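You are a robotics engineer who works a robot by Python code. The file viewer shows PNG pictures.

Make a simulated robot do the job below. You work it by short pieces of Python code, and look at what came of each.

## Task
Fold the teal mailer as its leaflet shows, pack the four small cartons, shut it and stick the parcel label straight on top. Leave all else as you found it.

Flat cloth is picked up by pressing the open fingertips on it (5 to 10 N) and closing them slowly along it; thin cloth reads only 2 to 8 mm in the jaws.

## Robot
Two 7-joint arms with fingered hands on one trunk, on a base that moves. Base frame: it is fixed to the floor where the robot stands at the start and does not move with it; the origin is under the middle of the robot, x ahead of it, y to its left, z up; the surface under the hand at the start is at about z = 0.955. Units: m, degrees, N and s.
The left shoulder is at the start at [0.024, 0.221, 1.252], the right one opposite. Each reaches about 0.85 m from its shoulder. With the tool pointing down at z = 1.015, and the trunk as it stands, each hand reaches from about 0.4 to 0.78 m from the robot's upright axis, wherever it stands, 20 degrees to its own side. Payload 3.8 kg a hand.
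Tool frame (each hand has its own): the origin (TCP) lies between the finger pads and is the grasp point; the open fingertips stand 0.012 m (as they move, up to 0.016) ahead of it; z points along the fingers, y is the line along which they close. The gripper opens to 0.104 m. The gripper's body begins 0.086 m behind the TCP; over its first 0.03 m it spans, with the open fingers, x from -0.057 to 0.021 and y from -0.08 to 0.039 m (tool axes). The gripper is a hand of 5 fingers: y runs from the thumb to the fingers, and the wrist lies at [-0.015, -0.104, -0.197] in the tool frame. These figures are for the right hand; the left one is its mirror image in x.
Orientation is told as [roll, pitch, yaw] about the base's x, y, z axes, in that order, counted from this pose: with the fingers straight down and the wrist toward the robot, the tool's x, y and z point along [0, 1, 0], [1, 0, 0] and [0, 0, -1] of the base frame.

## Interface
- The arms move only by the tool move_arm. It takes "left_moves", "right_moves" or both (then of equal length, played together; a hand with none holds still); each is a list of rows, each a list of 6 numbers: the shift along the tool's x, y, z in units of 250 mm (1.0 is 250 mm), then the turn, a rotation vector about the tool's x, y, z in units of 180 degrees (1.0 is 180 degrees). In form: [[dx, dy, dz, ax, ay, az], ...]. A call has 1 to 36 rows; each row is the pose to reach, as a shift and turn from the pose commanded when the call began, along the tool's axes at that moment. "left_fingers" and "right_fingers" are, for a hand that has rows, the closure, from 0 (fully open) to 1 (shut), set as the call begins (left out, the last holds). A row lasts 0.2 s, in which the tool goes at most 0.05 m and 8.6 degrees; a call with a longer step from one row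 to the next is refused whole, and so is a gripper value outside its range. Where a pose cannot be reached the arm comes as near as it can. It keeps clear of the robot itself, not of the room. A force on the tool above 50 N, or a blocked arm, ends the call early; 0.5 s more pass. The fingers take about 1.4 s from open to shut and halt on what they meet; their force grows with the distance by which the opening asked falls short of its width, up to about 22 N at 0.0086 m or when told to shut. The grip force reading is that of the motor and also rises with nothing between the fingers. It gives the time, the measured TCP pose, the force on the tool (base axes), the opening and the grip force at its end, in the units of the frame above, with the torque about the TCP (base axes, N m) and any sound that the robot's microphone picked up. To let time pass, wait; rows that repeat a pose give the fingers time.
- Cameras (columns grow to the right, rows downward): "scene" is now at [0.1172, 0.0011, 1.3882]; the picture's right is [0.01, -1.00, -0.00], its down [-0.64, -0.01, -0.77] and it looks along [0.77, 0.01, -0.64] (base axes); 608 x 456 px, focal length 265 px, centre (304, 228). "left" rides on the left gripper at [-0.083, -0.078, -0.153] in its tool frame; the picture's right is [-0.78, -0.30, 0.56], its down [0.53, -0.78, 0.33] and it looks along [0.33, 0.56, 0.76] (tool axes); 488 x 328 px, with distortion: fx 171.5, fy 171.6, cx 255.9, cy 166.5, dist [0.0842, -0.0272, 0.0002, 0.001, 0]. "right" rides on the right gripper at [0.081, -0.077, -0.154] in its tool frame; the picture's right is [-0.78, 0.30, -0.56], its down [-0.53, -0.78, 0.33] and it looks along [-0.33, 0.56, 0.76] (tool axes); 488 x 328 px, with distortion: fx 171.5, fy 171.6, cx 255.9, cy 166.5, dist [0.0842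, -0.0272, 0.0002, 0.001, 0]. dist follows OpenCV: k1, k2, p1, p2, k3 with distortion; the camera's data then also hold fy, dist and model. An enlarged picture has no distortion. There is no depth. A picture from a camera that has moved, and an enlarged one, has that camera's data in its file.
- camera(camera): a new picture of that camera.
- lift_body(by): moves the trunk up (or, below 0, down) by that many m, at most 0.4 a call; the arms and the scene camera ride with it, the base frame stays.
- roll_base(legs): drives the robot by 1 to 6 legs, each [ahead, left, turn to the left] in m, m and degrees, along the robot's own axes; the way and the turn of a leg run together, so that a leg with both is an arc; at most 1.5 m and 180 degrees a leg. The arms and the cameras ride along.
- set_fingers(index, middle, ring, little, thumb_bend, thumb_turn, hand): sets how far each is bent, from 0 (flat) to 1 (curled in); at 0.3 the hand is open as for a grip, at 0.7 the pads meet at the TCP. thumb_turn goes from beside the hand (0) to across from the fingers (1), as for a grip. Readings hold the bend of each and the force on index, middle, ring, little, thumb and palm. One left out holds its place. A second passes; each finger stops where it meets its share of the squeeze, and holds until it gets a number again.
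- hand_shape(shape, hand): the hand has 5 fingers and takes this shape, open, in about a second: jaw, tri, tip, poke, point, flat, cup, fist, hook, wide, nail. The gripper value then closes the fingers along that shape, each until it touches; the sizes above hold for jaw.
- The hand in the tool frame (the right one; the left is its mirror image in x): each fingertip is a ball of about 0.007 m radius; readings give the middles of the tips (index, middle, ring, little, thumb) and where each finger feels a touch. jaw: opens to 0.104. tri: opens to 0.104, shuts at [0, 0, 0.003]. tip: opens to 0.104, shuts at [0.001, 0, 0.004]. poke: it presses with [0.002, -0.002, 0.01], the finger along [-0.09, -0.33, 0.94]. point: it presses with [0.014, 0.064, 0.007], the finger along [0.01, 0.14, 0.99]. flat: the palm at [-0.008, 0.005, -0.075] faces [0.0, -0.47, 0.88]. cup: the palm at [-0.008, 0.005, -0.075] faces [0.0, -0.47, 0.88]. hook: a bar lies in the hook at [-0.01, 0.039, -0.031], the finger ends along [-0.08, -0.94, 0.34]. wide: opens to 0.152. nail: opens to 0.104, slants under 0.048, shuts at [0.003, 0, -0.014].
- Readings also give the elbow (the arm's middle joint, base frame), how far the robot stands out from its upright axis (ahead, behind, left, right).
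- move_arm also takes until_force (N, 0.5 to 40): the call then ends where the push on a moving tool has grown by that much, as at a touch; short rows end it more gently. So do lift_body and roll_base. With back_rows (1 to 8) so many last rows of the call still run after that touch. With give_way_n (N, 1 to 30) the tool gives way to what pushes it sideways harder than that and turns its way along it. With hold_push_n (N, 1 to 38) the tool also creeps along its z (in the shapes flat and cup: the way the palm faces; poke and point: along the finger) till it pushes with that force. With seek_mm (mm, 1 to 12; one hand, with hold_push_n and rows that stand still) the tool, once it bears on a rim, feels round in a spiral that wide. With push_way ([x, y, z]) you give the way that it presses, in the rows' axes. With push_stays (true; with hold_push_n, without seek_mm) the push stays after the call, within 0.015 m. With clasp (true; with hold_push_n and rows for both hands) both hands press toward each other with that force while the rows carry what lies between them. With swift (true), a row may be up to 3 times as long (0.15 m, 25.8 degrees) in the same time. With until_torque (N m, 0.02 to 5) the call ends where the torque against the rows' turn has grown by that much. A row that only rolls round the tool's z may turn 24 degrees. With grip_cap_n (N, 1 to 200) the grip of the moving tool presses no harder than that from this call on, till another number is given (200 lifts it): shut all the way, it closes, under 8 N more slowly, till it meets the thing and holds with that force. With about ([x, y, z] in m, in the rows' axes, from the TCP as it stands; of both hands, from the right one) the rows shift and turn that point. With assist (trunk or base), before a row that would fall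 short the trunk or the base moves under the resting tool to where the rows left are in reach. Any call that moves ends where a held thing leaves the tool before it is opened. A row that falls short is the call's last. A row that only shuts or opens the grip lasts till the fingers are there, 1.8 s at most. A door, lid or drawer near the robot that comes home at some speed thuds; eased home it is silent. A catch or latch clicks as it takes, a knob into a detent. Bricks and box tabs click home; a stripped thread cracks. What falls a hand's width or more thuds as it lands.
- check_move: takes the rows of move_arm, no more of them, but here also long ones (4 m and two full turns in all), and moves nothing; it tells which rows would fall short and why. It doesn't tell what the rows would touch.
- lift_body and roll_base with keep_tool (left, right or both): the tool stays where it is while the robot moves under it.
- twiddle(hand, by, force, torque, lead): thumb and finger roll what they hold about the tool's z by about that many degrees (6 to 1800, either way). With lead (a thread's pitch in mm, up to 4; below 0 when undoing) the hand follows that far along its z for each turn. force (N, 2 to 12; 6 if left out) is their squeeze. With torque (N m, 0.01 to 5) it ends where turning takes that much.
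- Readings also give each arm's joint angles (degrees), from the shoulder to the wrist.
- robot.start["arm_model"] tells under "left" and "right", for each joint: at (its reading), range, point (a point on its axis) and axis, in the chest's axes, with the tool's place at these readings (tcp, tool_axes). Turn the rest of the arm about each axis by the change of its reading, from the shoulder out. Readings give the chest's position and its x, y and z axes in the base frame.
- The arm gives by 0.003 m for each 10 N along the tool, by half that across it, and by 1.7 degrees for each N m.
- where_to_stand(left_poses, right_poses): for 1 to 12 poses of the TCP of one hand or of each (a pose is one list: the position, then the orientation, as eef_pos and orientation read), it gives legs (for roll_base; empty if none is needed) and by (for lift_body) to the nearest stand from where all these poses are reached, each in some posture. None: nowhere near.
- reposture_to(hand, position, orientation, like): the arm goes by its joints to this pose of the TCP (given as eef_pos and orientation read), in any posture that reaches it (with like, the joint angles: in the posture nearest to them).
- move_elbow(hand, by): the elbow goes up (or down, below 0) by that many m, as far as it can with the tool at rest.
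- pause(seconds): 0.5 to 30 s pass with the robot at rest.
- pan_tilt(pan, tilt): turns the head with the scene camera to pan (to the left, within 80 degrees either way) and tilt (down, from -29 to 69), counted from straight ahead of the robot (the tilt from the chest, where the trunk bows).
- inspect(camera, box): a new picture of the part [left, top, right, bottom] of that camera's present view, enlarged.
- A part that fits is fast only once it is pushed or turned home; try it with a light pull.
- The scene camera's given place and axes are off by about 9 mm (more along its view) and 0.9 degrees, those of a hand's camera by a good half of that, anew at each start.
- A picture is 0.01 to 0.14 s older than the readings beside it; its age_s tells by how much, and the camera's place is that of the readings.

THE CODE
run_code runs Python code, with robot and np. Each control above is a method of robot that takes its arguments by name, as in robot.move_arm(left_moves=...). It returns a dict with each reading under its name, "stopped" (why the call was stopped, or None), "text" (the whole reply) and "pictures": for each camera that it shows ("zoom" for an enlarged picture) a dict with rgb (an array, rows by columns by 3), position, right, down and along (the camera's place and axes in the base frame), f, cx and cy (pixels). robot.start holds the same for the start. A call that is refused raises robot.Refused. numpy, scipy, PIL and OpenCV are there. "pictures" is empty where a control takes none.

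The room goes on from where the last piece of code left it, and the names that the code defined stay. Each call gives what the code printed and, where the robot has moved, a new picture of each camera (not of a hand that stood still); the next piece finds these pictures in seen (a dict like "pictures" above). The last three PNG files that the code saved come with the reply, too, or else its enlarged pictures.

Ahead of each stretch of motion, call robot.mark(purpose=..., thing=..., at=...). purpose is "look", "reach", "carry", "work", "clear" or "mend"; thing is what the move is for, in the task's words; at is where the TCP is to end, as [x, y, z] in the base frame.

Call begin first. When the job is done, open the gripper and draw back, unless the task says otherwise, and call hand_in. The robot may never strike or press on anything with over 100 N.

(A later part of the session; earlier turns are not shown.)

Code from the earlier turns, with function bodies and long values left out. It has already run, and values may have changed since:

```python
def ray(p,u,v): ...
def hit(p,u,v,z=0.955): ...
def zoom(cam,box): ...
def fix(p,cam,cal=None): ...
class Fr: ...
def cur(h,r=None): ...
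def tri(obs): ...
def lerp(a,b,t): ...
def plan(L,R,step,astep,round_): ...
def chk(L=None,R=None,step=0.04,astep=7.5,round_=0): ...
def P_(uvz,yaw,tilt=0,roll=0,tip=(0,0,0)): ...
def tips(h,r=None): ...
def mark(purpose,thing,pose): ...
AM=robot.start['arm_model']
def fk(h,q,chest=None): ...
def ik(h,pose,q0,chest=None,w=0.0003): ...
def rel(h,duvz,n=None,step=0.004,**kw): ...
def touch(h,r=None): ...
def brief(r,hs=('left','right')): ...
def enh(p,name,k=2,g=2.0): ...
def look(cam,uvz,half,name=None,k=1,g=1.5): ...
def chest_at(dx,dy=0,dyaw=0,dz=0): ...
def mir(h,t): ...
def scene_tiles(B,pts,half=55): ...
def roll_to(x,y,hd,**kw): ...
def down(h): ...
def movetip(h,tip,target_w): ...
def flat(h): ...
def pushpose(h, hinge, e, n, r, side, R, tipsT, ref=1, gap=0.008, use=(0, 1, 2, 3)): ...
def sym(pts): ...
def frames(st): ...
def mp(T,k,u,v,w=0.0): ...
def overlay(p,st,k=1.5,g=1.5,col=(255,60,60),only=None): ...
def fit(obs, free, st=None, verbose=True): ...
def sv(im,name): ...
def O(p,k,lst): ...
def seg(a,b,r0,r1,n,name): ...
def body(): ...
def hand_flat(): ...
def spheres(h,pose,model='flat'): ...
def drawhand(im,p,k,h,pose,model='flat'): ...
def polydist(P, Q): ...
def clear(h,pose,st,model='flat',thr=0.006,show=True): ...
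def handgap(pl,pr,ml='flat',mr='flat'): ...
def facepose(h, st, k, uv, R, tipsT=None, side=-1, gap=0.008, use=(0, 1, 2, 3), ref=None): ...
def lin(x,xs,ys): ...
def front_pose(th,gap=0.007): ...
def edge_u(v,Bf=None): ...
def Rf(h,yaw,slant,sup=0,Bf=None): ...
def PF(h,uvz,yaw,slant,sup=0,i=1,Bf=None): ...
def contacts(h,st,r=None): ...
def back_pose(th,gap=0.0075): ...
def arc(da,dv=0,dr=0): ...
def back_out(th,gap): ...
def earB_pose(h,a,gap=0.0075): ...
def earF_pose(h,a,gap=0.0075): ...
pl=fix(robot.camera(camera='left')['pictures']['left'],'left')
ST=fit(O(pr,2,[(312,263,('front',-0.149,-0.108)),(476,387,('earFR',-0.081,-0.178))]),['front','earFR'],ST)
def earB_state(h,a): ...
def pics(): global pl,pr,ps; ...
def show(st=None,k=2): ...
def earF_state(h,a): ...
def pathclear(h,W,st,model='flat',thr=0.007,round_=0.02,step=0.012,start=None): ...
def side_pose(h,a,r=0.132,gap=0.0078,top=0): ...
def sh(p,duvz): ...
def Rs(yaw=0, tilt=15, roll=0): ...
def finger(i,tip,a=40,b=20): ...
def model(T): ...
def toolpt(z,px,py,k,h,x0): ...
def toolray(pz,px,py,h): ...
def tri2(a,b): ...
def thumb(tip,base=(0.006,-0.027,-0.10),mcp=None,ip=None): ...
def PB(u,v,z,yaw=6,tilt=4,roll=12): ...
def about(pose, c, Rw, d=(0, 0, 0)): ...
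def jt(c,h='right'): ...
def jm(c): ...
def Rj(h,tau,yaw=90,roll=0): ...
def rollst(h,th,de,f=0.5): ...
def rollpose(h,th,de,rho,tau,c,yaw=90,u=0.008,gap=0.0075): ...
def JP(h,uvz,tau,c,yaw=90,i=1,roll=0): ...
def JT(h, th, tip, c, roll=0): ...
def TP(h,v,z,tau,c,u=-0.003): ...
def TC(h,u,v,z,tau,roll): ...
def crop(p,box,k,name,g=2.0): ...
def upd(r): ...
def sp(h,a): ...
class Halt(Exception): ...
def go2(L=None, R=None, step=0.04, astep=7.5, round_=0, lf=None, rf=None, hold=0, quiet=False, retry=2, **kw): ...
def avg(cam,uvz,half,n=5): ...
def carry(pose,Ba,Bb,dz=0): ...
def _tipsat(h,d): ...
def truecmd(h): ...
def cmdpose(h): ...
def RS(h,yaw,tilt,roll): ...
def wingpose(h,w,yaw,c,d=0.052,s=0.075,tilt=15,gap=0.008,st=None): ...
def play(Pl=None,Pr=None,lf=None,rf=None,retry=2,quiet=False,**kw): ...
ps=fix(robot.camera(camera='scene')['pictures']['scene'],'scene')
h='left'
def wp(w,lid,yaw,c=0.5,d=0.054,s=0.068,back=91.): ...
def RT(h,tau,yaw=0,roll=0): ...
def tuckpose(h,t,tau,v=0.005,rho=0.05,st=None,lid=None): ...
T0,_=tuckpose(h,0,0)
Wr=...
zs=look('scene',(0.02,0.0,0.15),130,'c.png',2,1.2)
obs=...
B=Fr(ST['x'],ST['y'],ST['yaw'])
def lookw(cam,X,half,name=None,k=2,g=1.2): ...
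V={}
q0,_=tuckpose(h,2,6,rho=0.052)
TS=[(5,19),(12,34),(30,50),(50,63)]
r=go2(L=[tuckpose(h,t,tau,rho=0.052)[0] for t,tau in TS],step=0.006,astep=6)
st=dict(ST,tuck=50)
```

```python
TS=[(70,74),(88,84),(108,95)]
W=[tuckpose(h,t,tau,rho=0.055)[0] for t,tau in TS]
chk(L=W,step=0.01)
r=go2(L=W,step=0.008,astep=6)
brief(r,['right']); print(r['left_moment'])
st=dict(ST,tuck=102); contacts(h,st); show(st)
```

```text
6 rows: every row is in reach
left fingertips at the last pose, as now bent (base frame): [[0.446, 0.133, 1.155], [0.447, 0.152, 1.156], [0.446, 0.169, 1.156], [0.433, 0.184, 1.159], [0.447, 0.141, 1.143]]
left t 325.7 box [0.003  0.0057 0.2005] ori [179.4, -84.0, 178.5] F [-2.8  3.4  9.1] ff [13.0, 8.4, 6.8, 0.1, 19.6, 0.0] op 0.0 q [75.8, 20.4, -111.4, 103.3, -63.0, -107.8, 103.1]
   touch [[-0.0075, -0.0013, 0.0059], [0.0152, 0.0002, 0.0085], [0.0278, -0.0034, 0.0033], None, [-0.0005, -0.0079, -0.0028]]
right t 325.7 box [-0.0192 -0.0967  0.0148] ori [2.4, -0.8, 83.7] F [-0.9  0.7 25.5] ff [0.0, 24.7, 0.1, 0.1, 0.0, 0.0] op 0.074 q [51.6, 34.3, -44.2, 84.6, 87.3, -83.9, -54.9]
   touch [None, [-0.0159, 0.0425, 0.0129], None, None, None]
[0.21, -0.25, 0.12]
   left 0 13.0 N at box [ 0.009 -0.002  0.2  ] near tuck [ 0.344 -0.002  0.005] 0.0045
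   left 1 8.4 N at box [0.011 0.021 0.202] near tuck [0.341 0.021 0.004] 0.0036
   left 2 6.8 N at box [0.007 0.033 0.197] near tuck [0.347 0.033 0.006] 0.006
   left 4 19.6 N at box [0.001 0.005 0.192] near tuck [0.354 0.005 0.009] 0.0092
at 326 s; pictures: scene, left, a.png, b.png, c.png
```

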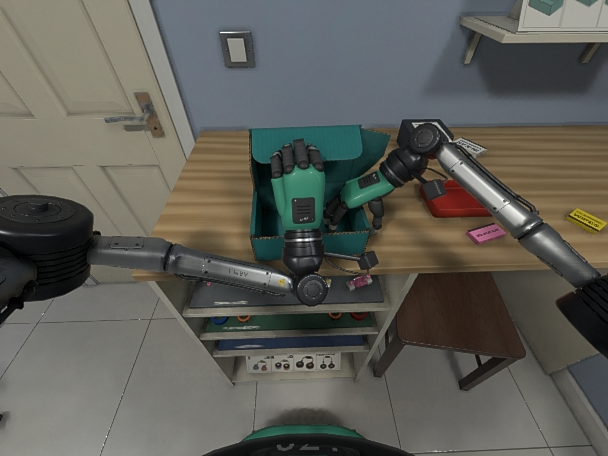

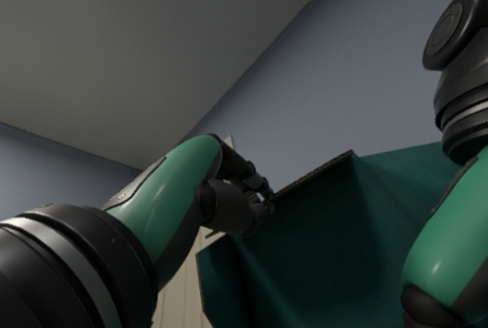

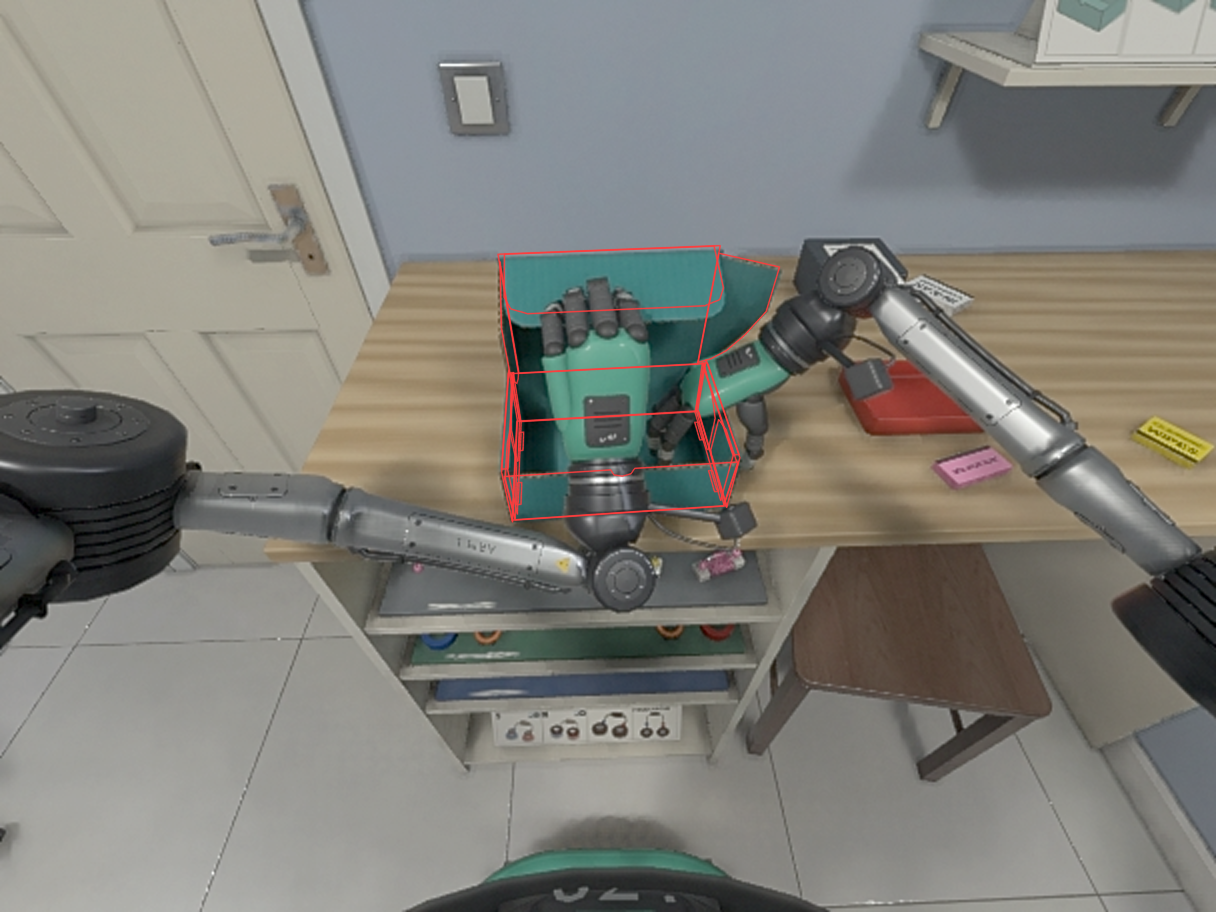

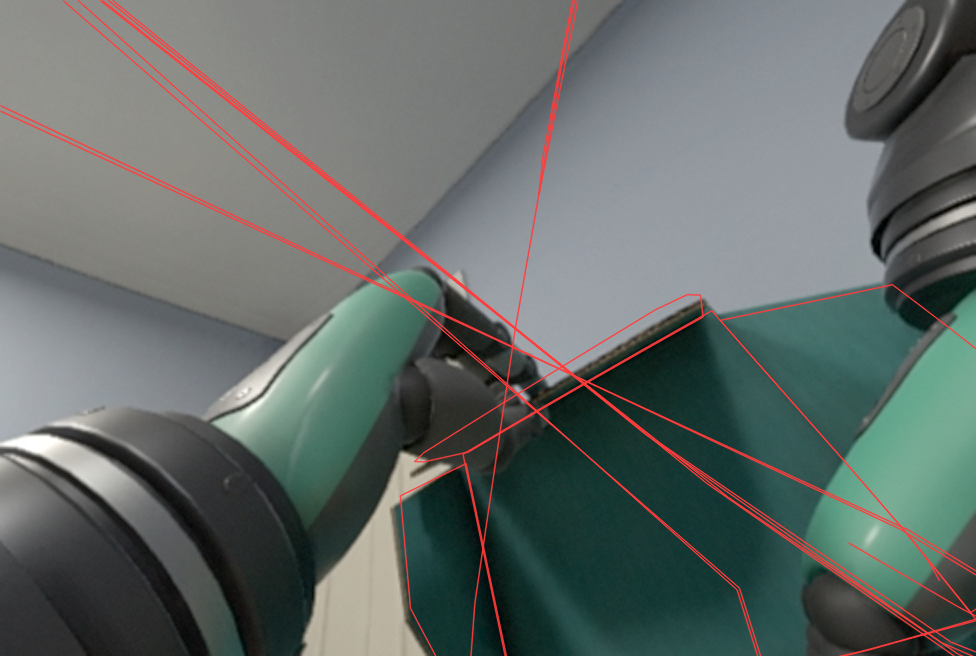

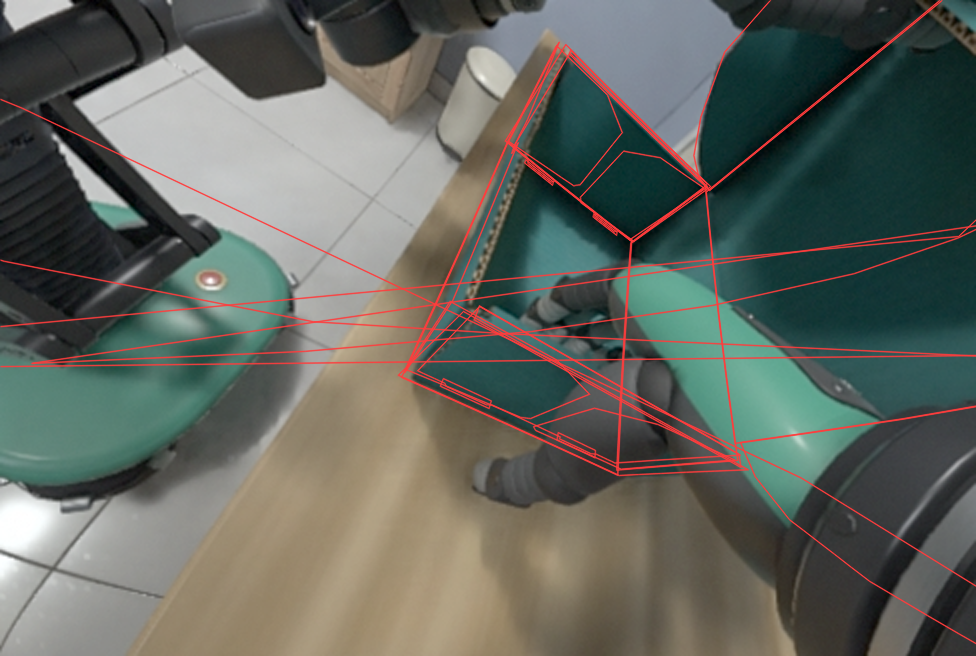

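```python
ST.update(tuck=46.)
def HL(z,u=-0.01,v=0.025,yaw=-25,tau=1): return (B.w((u,v,z)),RT('left',tau,yaw))
Wl=[tuckpose(h,88,82,rho=0.06)[0],tuckpose(h,70,70,rho=0.088)[0],(B.w((-0.045,0.015,0.19)),RT(h,45,-10)),(B.w((-0.012,0.025,0.105)),RT(h,12,-22)),HL(0.03),HL(0.0135)]
print([B.l(w[0]).round(3) for w in Wl])
pathclear(h,Wl[2:],ST,jm(0.4),thr=0.01,round_=0.25,start=Wl[1])
clear(h,Wl[-1],dict(ST,lid=20),jm(0.4),thr=0.015)
print([handgap(w,cur('right'),jm(0.4),jm(0.3)) for w in Wl])
chk(L=Wl,round_=0.2)
# right wing path
def wpr(w,lid,yaw,c=0.5,d=0.054,s=0.068,back=91.7): return wingpose('right',w,yaw,c,d,s,st=dict(ST,back=back,lid=lid))[0]
RW=[wpr(-16,3.7,12,d=0.055),wpr(0,6,12,d=0.055),wpr(12,9,14,d=0.055),wpr(30,10,17),wpr(50,9,20),wpr(70,9,24,0.5,0.048,0.072),wpr(90,4,26,0.55,0.047,0.072),wpr(105,3,25,0.55,0.047,0.072),wpr(122,3,22,0.55,0.049,0.072),wpr(145,4,14,0.72,0.048,0.072),wpr(168,3,7,0.91,0.046,0.072)]
print([handgap(Wl[-1],w,jm(0.4),jm(0.55)) for w in RW])
p0=cur('right'); hov=sh(RW[0],(0,-0.045,0.005))
Wq=[sh(p0,(-0.003,0,0.03)),(B.w((-0.03,-0.112,0.10)),Rj('right',8,90,2)),lerp((B.w((-0.035,-0.21,0.14)),Rj('right',8,90,0)),sh(hov,(-0.18,0.01,0)),0.45),sh(hov,(-0.06,-0.018,0)),hov,RW[0]]
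Wq[2]=(B.w((-0.03,-0.20,0.14)),Wq[2][1])
pathclear('right',Wq,ST,jm(0.45),thr=0.008,round_=0.25,start=p0)
chk(R=Wq+RW[1:],round_=0.1)
for w in Wq+RW:
    C,rr,N=spheres('right',w,jm(0.5)); print((C[:,2]-rr).min().round(3),end=' ')
```

```text
[array([-0.006,  0.005,  0.216]), array([-0.031,  0.005,  0.243]), array([-0.045,  0.015,  0.19 ]), array([-0.012,  0.025,  0.105]), array([-0.01 ,  0.025,  0.03 ]), array([-0.01 ,  0.025,  0.013])]
0 [-0.034  0.007  0.233] {'tuck/middle': 10}
20 [-0.01   0.025  0.013] {'base/index': 1, 'base/ring': 4, 'base/thumb': -1, 'base/middle': 0, 'table/thumb': 1}
    base/index 1 [0.022, 0.003, 0.009] base/ring 4  base/thumb -1 [-0.045, 0.042, 0.009] base/middle 0 [0.029, 0.019, 0.008] back/ring 14  tuck/wrist 11  wingL/cuff 9  wingL/palm 12  table/thumb 1 []
[(0.078, 'cam', 'cam'), (0.107, 'cam', 'cam'), (0.105, 'thumb', 'palm'), (0.054, 'index', 'middle'), (0.03, 'index', 'ring'), (0.029, 'index', 'middle')]
14 rows: every row is in reach
left fingertips at the last pose, as now bent (base frame): [[0.429, 0.155, 0.965], [0.438, 0.17, 0.967], [0.444, 0.186, 0.968], [0.454, 0.197, 0.982], [0.421, 0.167, 0.965]]
[(0.166, 'index', 'thumb'), (0.163, 'index', 'thumb'), (0.158, 'palm', 'thumb'), (0.148, 'palm', 'thumb'), (0.134, 'index', 'middle'), (0.115, 'index', 'middle'), (0.102, 'index', 'middle'), (0.095, 'palm', 'middle'), (0.084, 'palm', 'thumb'), (0.073, 'palm', 'thumb'), (0.07, 'palm', 'thumb')]
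0 [-0.02  -0.097  0.027] {'earFR/thumb': 8, 'sideR/thumb': 4, 'stripR/thumb': 4}
1 [-0.022 -0.097  0.038] {'sideR/thumb': 8, 'stripR/thumb': 8}
31 [ 0.121 -0.169  0.153] {'wingR/thumb': 8}
32 [ 0.121 -0.157  0.151] {'wingR/thumb': 4}
33 [ 0.121 -0.145  0.15 ] {'wingR/thumb': 6}
24 rows: every row is in reach
right fingertips at the last pose, as now bent (base frame): [[0.542, 0.087, 1.112], [0.542, 0.082, 1.096], [0.546, 0.074, 1.08], [0.549, 0.058, 1.07], [0.454, 0.075, 1.099]]
0.989 1.04 1.073 1.069 1.069 1.064 1.064 1.066 1.067 1.065 1.061 1.064 1.062 1.061 1.061 1.062 1.062
at 326 s; pictures: scene
```

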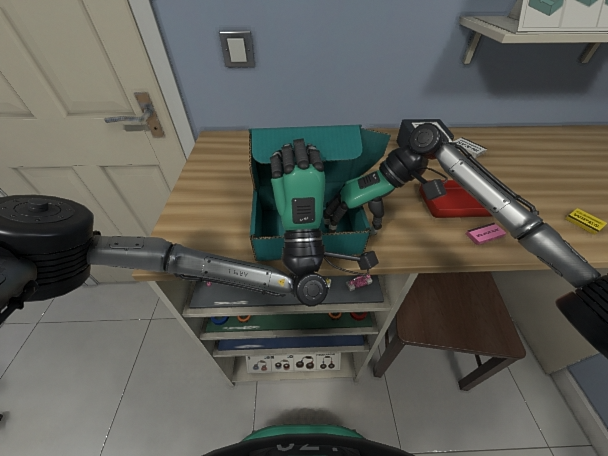

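```python
Wl=[tuckpose(h,88,82,rho=0.06)[0],tuckpose(h,70,70,rho=0.088)[0],(B.w((-0.048,0.012,0.19)),RT(h,45,-10)),(B.w((-0.012,0.018,0.105)),RT(h,12,-22)),HL(0.026,v=0.018,tau=0)]
mark('clear','tuck flap of the lid',Wl[1])
r=go2(L=Wl[:2],step=0.012,lf=0.4,round_=0.2,quiet=True,grip_cap_n=20)
mark('work','hold the mailer down',HL(0.0135,v=0.018,tau=0))
r=go2(L=Wl[2:],step=0.03,round_=0.25)
r=go2(L=[HL(0.001,v=0.018,tau=0)],step=0.007)
show(); zs=look('scene',(0.02,0.0,0.15),130,'c.png',2,1.2)
```

```text
left t 330.6 box [-0.0129  0.019   0.0262] ori [-0.3, 0.1, -27.0] F [-0.4  0.3  0.1] ff [0.0, 0.0, 0.0, 0.1, 0.1, 0.1] op 0.0618 q [65.5, 33.5, -73.3, 108.5, 40.8, -73.8, 52.0]
left t 331.9 box [-0.0087  0.016   0.0141] ori [0.0, -0.4, -27.0] F [-1.3  2.9 23.1] ff [6.3, 4.7, 0.0, 0.0, 11.8, 0.0] op 0.0609 q [65.2, 32.7, -74.9, 106.5, 39.2, -71.8, 52.5]
   touch [[-0.0104, 0.039, 0.0114], [0.0087, 0.036, 0.0115], None, None, [-0.003, -0.045, 0.0112]]
at 332 s; pictures: scene, left, a.png, b.png, c.png
```

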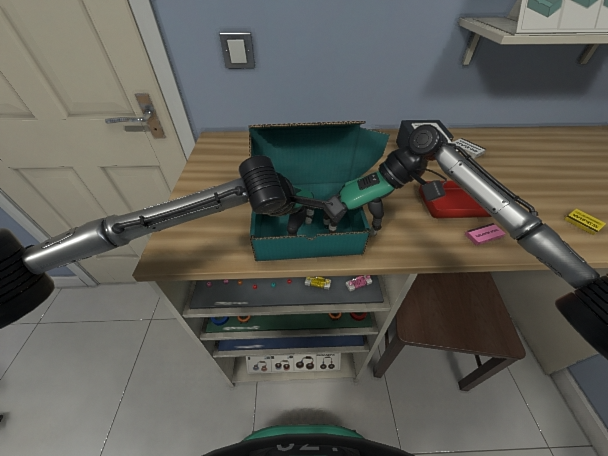

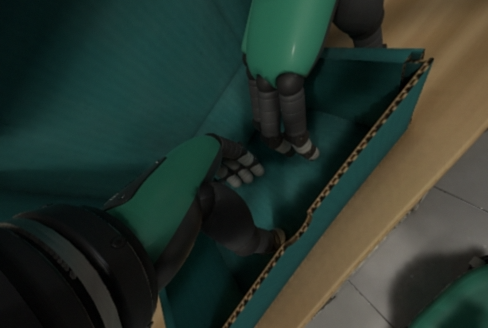

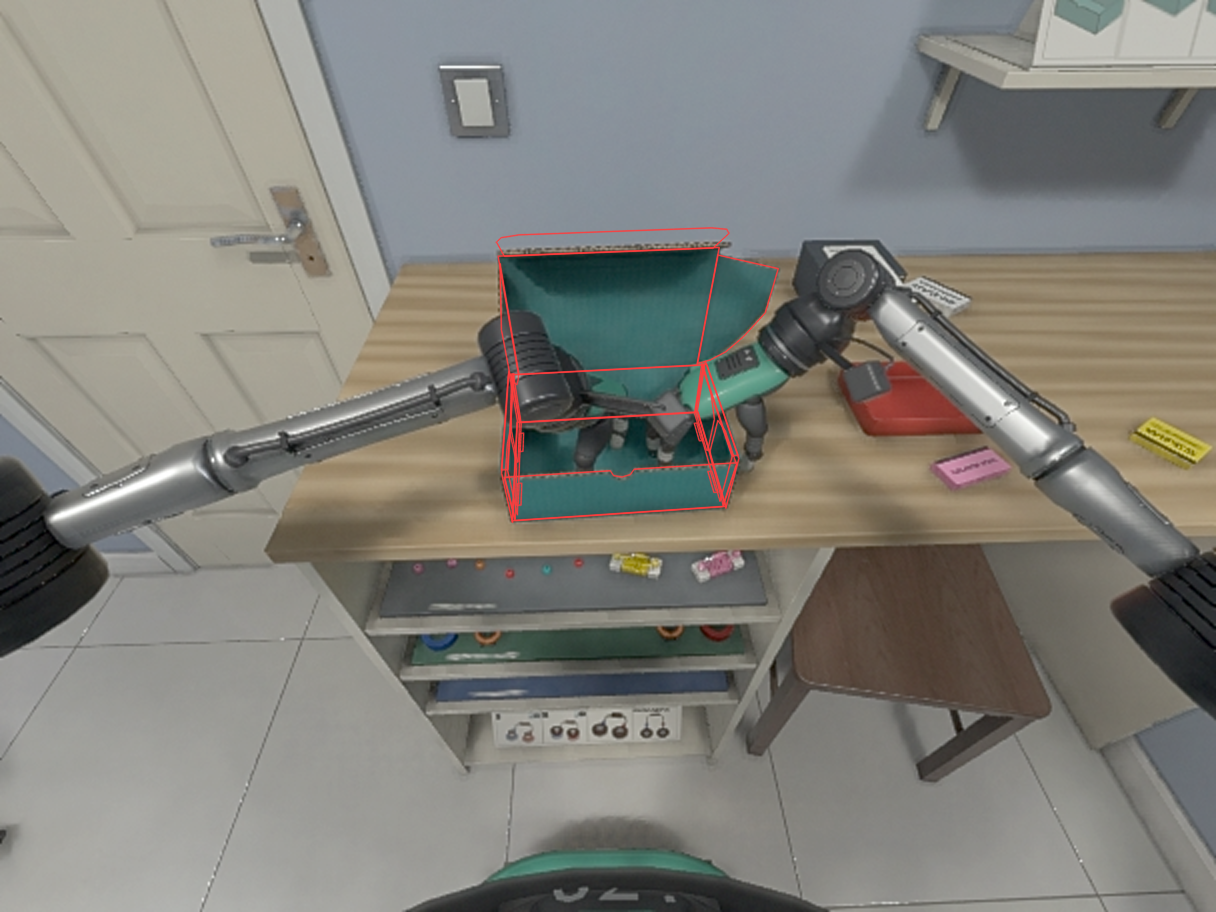

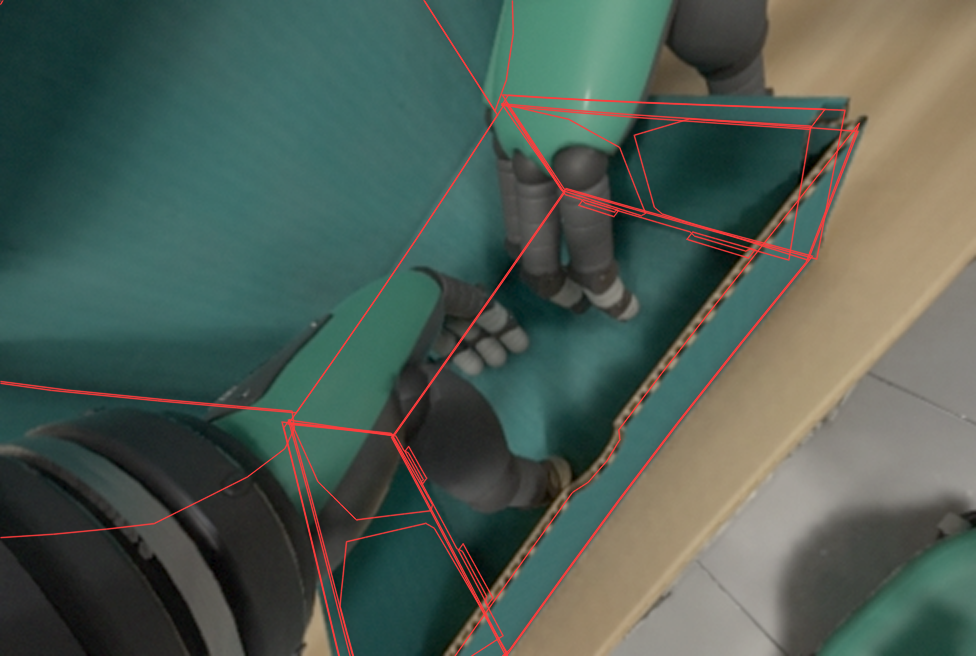

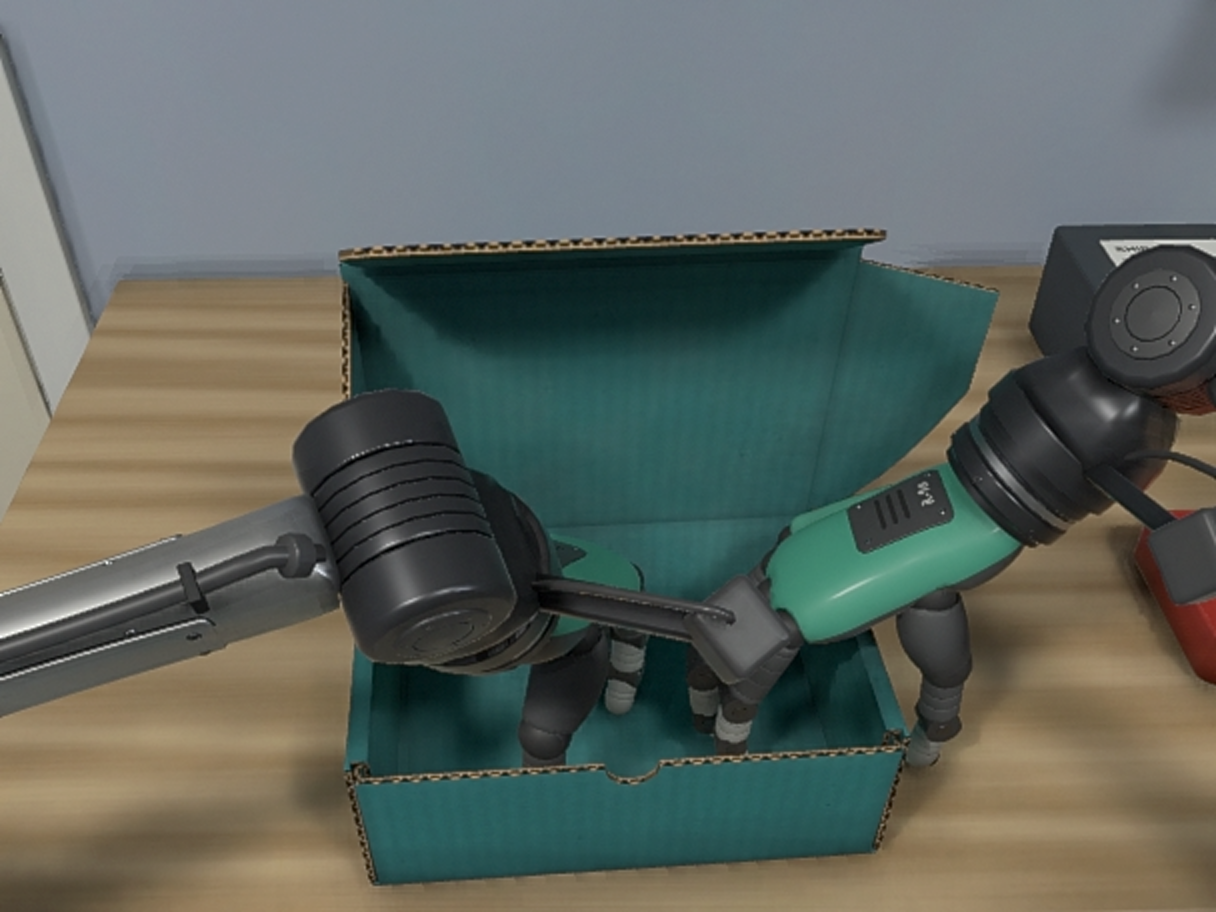

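```python
ST.update(tuck=56.); h='right'
mark('reach','right wing of the lid',RW[0])
r=go2(R=Wq,step=0.03,round_=0.25,rf=0.45,grip_cap_n=14)
mark('work','right wing of the lid',RW[4])
r=go2(R=RW[1:5],step=0.012,round_=0.2,rf=0.5)
brief(r,['left'])
st=dict(ST,lid=17,wingR=45); contacts(h,st); show(st)
```

```text
right t 337.0 box [ 0.1196 -0.1464  0.1493] ori [74.8, -5.4, 11.2] F [-0.6 -1.1  0.4] ff [0.0, 0.0, 0.0, 0.0, 0.1, 0.0] op 0.0575 q [58.4, 25.7, -26.3, 44.5, 115.2, -71.7, -5.5]
right t 338.7 box [ 0.0551 -0.1305  0.1437] ori [74.8, -10.3, 20.9] F [ 3.5 -2.1 -0.1] ff [0.0, 0.0, 0.0, 0.0, 2.5, 0.1] op 0.0527 q [49.2, 30.5, -25.6, 59.3, 121.7, -75.6, -8.1]
   touch [None, None, None, None, [0.0047, -0.0386, 0.0118]]
left t 338.7 box [-0.0067  0.0144  0.0143] ori [-0.1, -0.6, -27.1] F [-2.9  2.6 24.5] ff [8.0, 5.2, 0.0, 0.0, 10.9, 0.1] op 0.0611 q [65.3, 32.9, -74.7, 107.0, 39.1, -71.8, 52.5]
   touch [[-0.0093, 0.038, 0.0114], [0.0095, 0.0351, 0.0109], None, None, [-0.0025, -0.0479, 0.0109]]
   right 4 2.5 N at box [ 0.015 -0.134  0.138] near wingR [ 0.225 -0.147 -0.   ] 0.0005
at 339 s; pictures: scene, right, a.png, b.png, c.png
```

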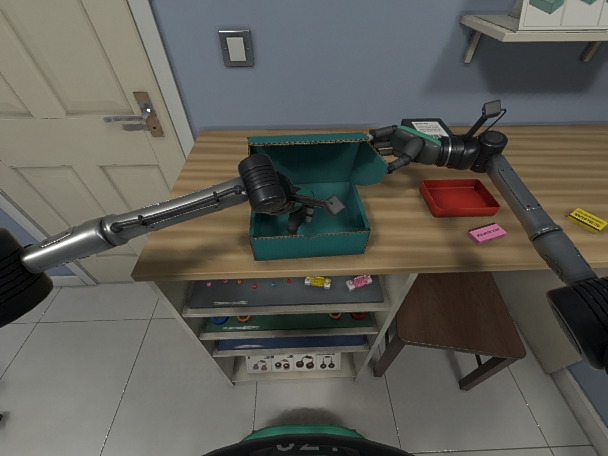

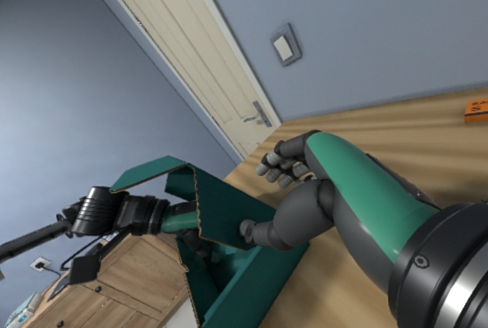

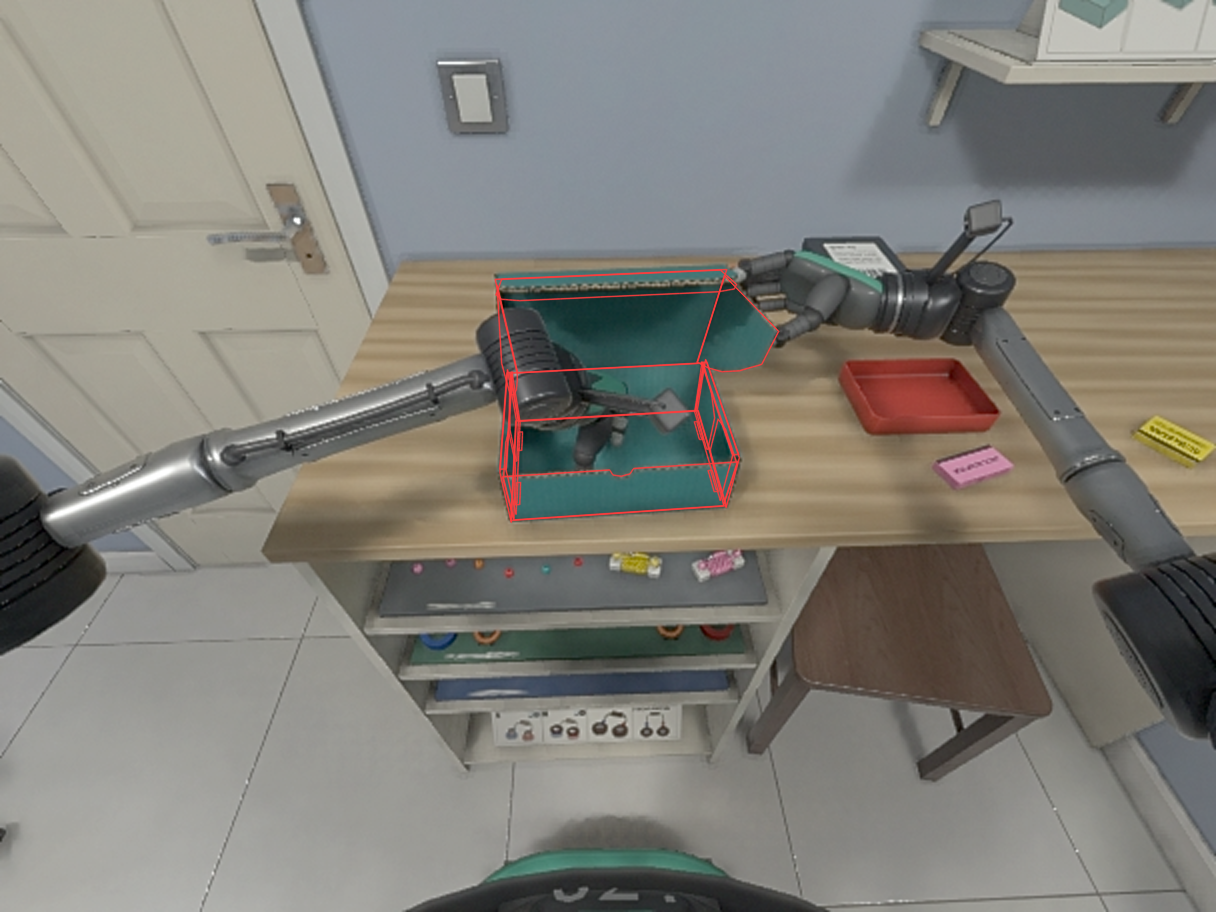

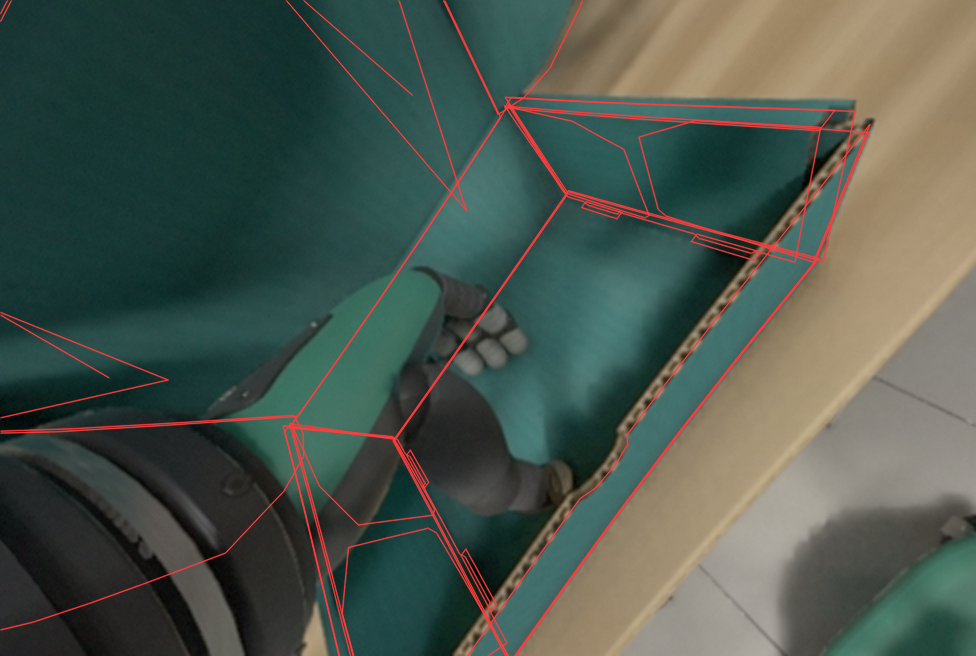

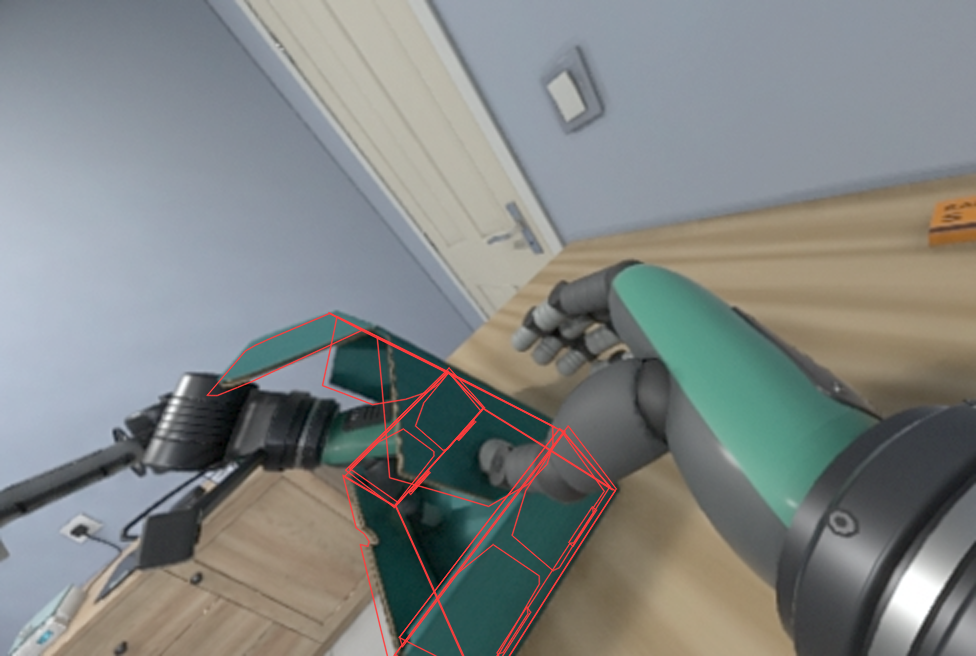

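```python
mark('work','right wing of the lid',RW[-1])
r=go2(R=RW[5:9],step=0.009,round_=0.2,rf=0.55)
contacts(h,dict(ST,lid=5,wingR=122))
t=r['right_touch'][4] if r.get('right_touch') else None
if t is not None and t[1]>-0.033 and r['right_finger forces'][4]<5:
    r=go2(R=RW[9:],step=0.006,astep=5,rf=0.91,grip_cap_n=14,hold=1)
st=dict(ST,lid=4,wingR=170); contacts(h,st); show(st)
```

```text
right t 340.8 box [ 0.0478 -0.0729  0.1477] ori [75.0, -4.6, 21.1] F [-0.4 -1.4  1.1] ff [0.1, 0.0, 0.1, 0.1, 1.8, 0.0] op 0.0479 q [48.0, 29.3, -29.2, 68.4, 116.8, -69.1, 3.2]
   touch [None, None, None, None, [0.0021, -0.0276, 0.0075]]
   right 4 1.8 N at box [ 0.019 -0.077  0.146] near wingR [ 0.223 -0.149 -0.003] 0.003
right t 342.5 box [ 0.0637 -0.0572  0.1493] ori [74.9, -4.7, 6.1] F [0.4 1.1 0.4] ff [1.8, 0.0, 0.1, 0.1, 1.7, 0.0] op 0.0197 q [40.9, 34.5, -30.9, 84.2, 109.7, -47.5, 15.4]
   touch [[0.0062, 0.0054, 0.0028], None, None, None, [0.0014, -0.0086, 0.0015]]
   right 0 1.8 N at box [ 0.068 -0.052  0.155] near lid [ 0.227 -0.052 -0.005] 0.0049
   right 4 1.7 N at box [ 0.055 -0.057  0.15 ] near wingR [ 0.223 -0.144 -0.001] 0.001
at 343 s; pictures: scene, right, a.png, b.png, c.png
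```

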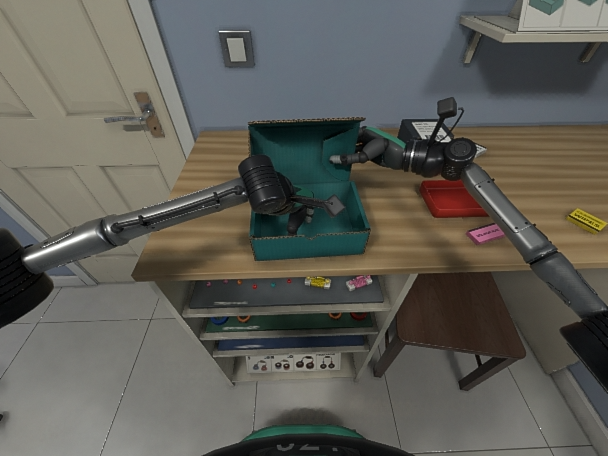

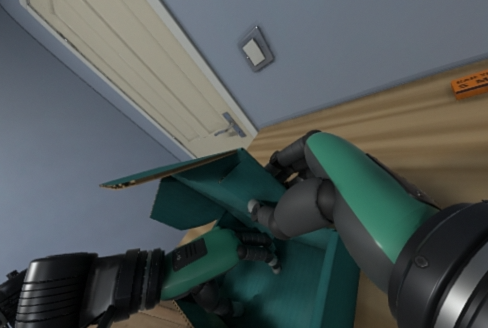

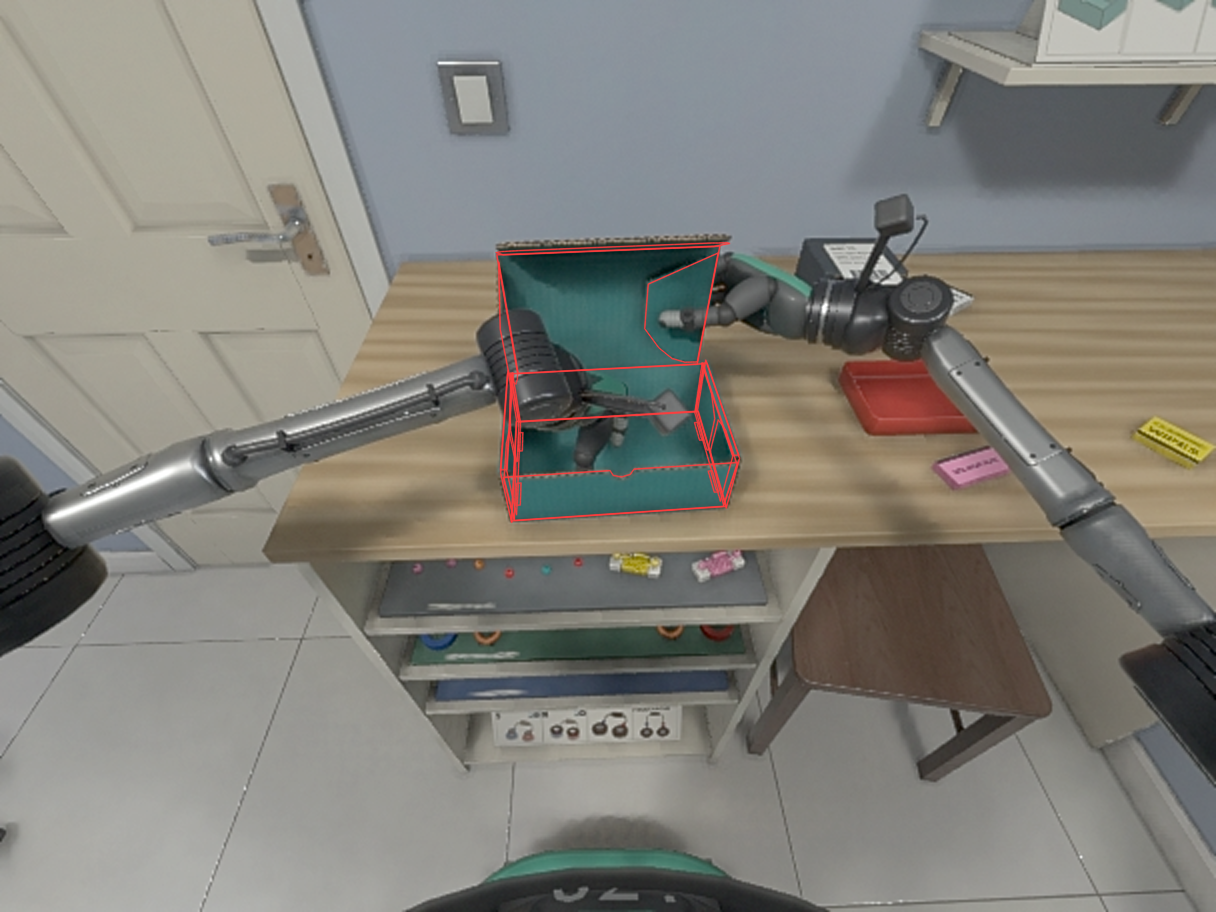

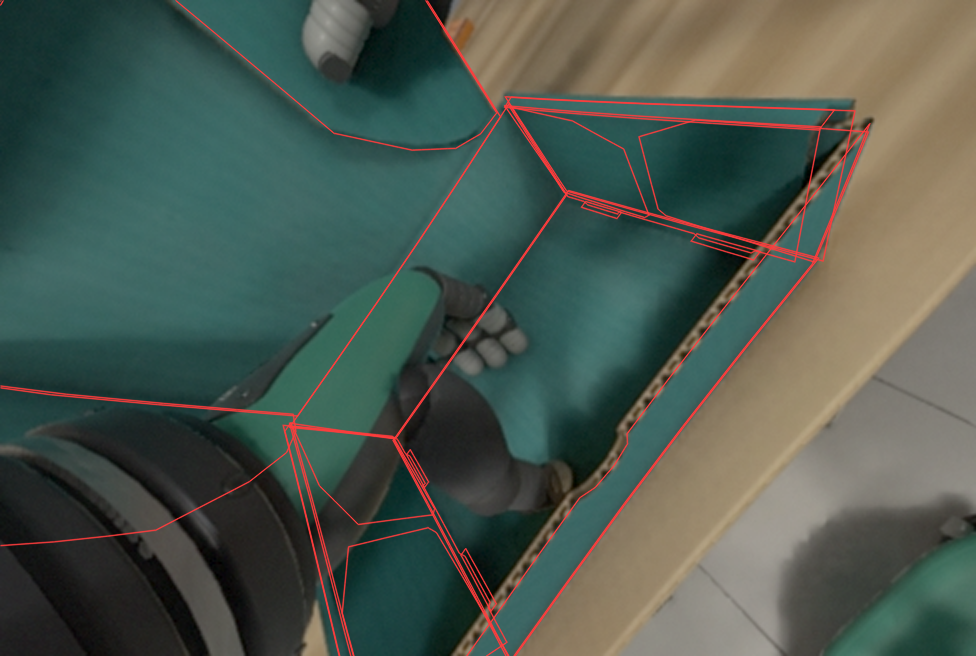

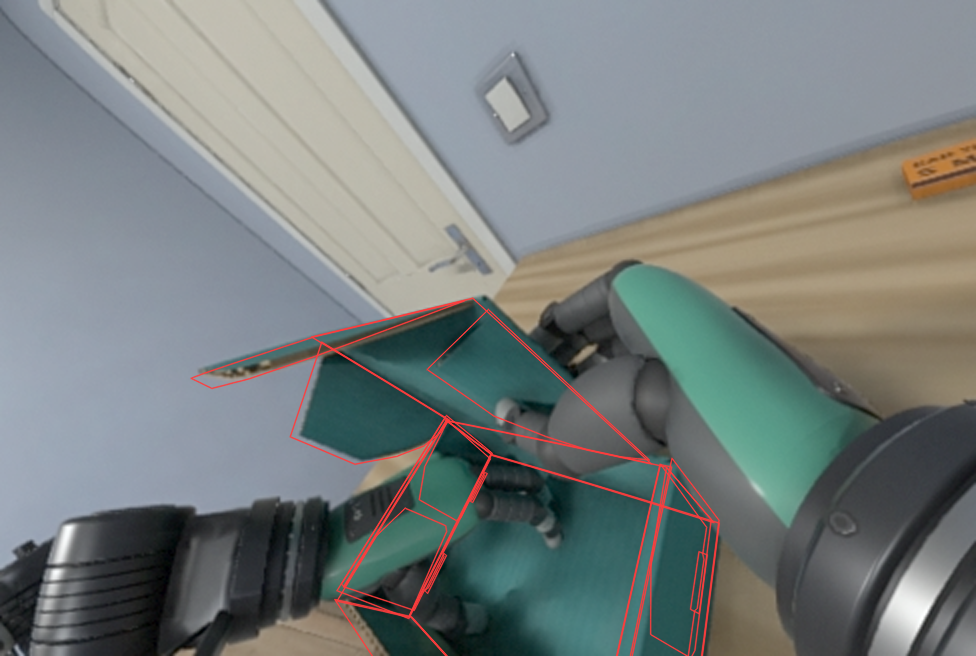

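```python
rr=robot.camera(camera='scene'); print([k for k in rr.keys()][:8], rr.get('right_opening'), rr.get('right_finger forces'))
def rect(P):
    P=np.array(P)[:,:2]; c=P.mean(0); a=(P[1]-P[0]+P[2]-P[3])/2; b=(P[3]-P[0]+P[2]-P[1])/2
    if np.linalg.norm(a)<np.linalg.norm(b): a,b=b,a
    y1=np.degrees(np.arctan2(a[1],a[0])); y2=np.degrees(np.arctan2(b[1],b[0]))
    w=lambda x:(x+90)%180-90
    return c.round(4),round(float(np.linalg.norm(a)),4),round(float(np.linalg.norm(b)),4),'short-axis yaw',round(w(y1+90),1),round(w(y2),1)
def hgt(p,top,bot,k=2):
    b=hit(p,bot[0]/k,bot[1]/k,0.956); o,d=ray(p,top[0]/k,top[1]/k); t=((b-o)[:2]@d[:2])/(d[:2]@d[:2]); return o[2]+t*d[2]-0.956
p=V['or1']; H=np.mean([hgt(p,(427,433),(433,463)),hgt(p,(661,239),(665,275))]); print('orange h',H,rect([hit(p,x/2,y/2,0.956+H) for x,y in ((308,353),(526,163),(661,239),(427,433))]))
for n,c,H in (('pink',((933,464),(992,448),(1011,463),(950,482)),0.015),('yellow',((1131,430),(1150,417),(1211,447),(1192,461)),0.015),('white',((905,284),(925,275),(972,297),(951,308)),0.015)):
    print(n,rect([hit(ps,x/2,y/2,0.956+H) for x,y in c]))
print('tray',[hit(ps,x/2,y/2,0.956+0.03).round(3) for x,y in ((839,362),(952,360),(998,413),(868,420))])
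print('disp',[hit(ps,x/2,y/2,0.956).round(3) for x,y in ((794,280),(813,317),(888,317))])
```

```text
['stopped', 'text', 'taken', 'pictures'] None None
orange h 0.010299114298795875 (array([ 0.82  , -0.1127]), 0.0588, 0.0438, 'short-axis yaw', np.float64(2.8), np.float64(3.4))
pink (array([ 0.3761, -0.2449]), 0.0807, 0.0254, 'short-axis yaw', np.float64(11.4), np.float64(12.2))
yellow (array([ 0.3858, -0.4903]), 0.0592, 0.0428, 'short-axis yaw', np.float64(-62.2), np.float64(-66.8))
white (array([ 0.7206, -0.4039]), 0.0807, 0.0532, 'short-axis yaw', np.float64(-64.9), np.float64(-63.1))
tray [array([ 0.548, -0.165,  0.986]), array([ 0.534, -0.309,  0.986]), array([ 0.434, -0.305,  0.986]), array([ 0.441, -0.152,  0.986])]
disp [array([ 0.805, -0.209,  0.956]), array([ 0.695, -0.198,  0.956]), array([ 0.682, -0.31 ,  0.956])]
at 343 s; pictures: none, as the robot has not moved
```

```python
def wts(**kw):
    r=robot.where_to_stand(**kw); print(r['text']); return r
o=[0.82,-0.113,0.968,0,0,3]
wts(right_poses=[o])
wts(right_poses=[[0.82,-0.113,0.968,0,0,93]])
wts(right_poses=[o,[0.72,-0.404,0.968,0,0,26],[0.45,0.14,0.975,0,0,0]])
wts(right_poses=[o,[0.72,-0.404,0.968,0,0,26],[0.376,-0.245,0.968,0,0,12],[0.386,-0.49,0.968,0,0,26],[0.45,0.14,0.975,0,0,0]])
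wts(left_poses=[o])
print(AM['right']['range'])
z=fix(zoom('left',[300,150,488,328]),'left'); enh(z,'a.png',2,1.3)
z2=fix(zoom('scene',[180,340,440,456]),'scene'); enh(z2,'b.png',2,1.3); print(z2['rgb'].shape)
```

```text
legs: [[0.15, -0.075, 0.0], [0.0, 0.0, 15.0]]
by: -0.2
legs: None
by: None
legs: [[0.075, -0.3, 0.0], [0.0, 0.0, 60.0]]
by: -0.1
legs: [[0.075, -0.225, 0.0], [0.0, 0.0, 30.0]]
by: -0.3
legs: [[0.075, -0.225, 0.0], [0.0, 0.0, -60.0]]
by: -0.2
[[-66.0, 170.0], [-23.0, 147.0], [-147.0, 147.0], [2.0, 144.0], [-164.0, 164.0], [-115.0, 115.0], [-172.0, 172.0]]
(456, 608, 3)
at 343 s; pictures: scene, a.png, b.png
```

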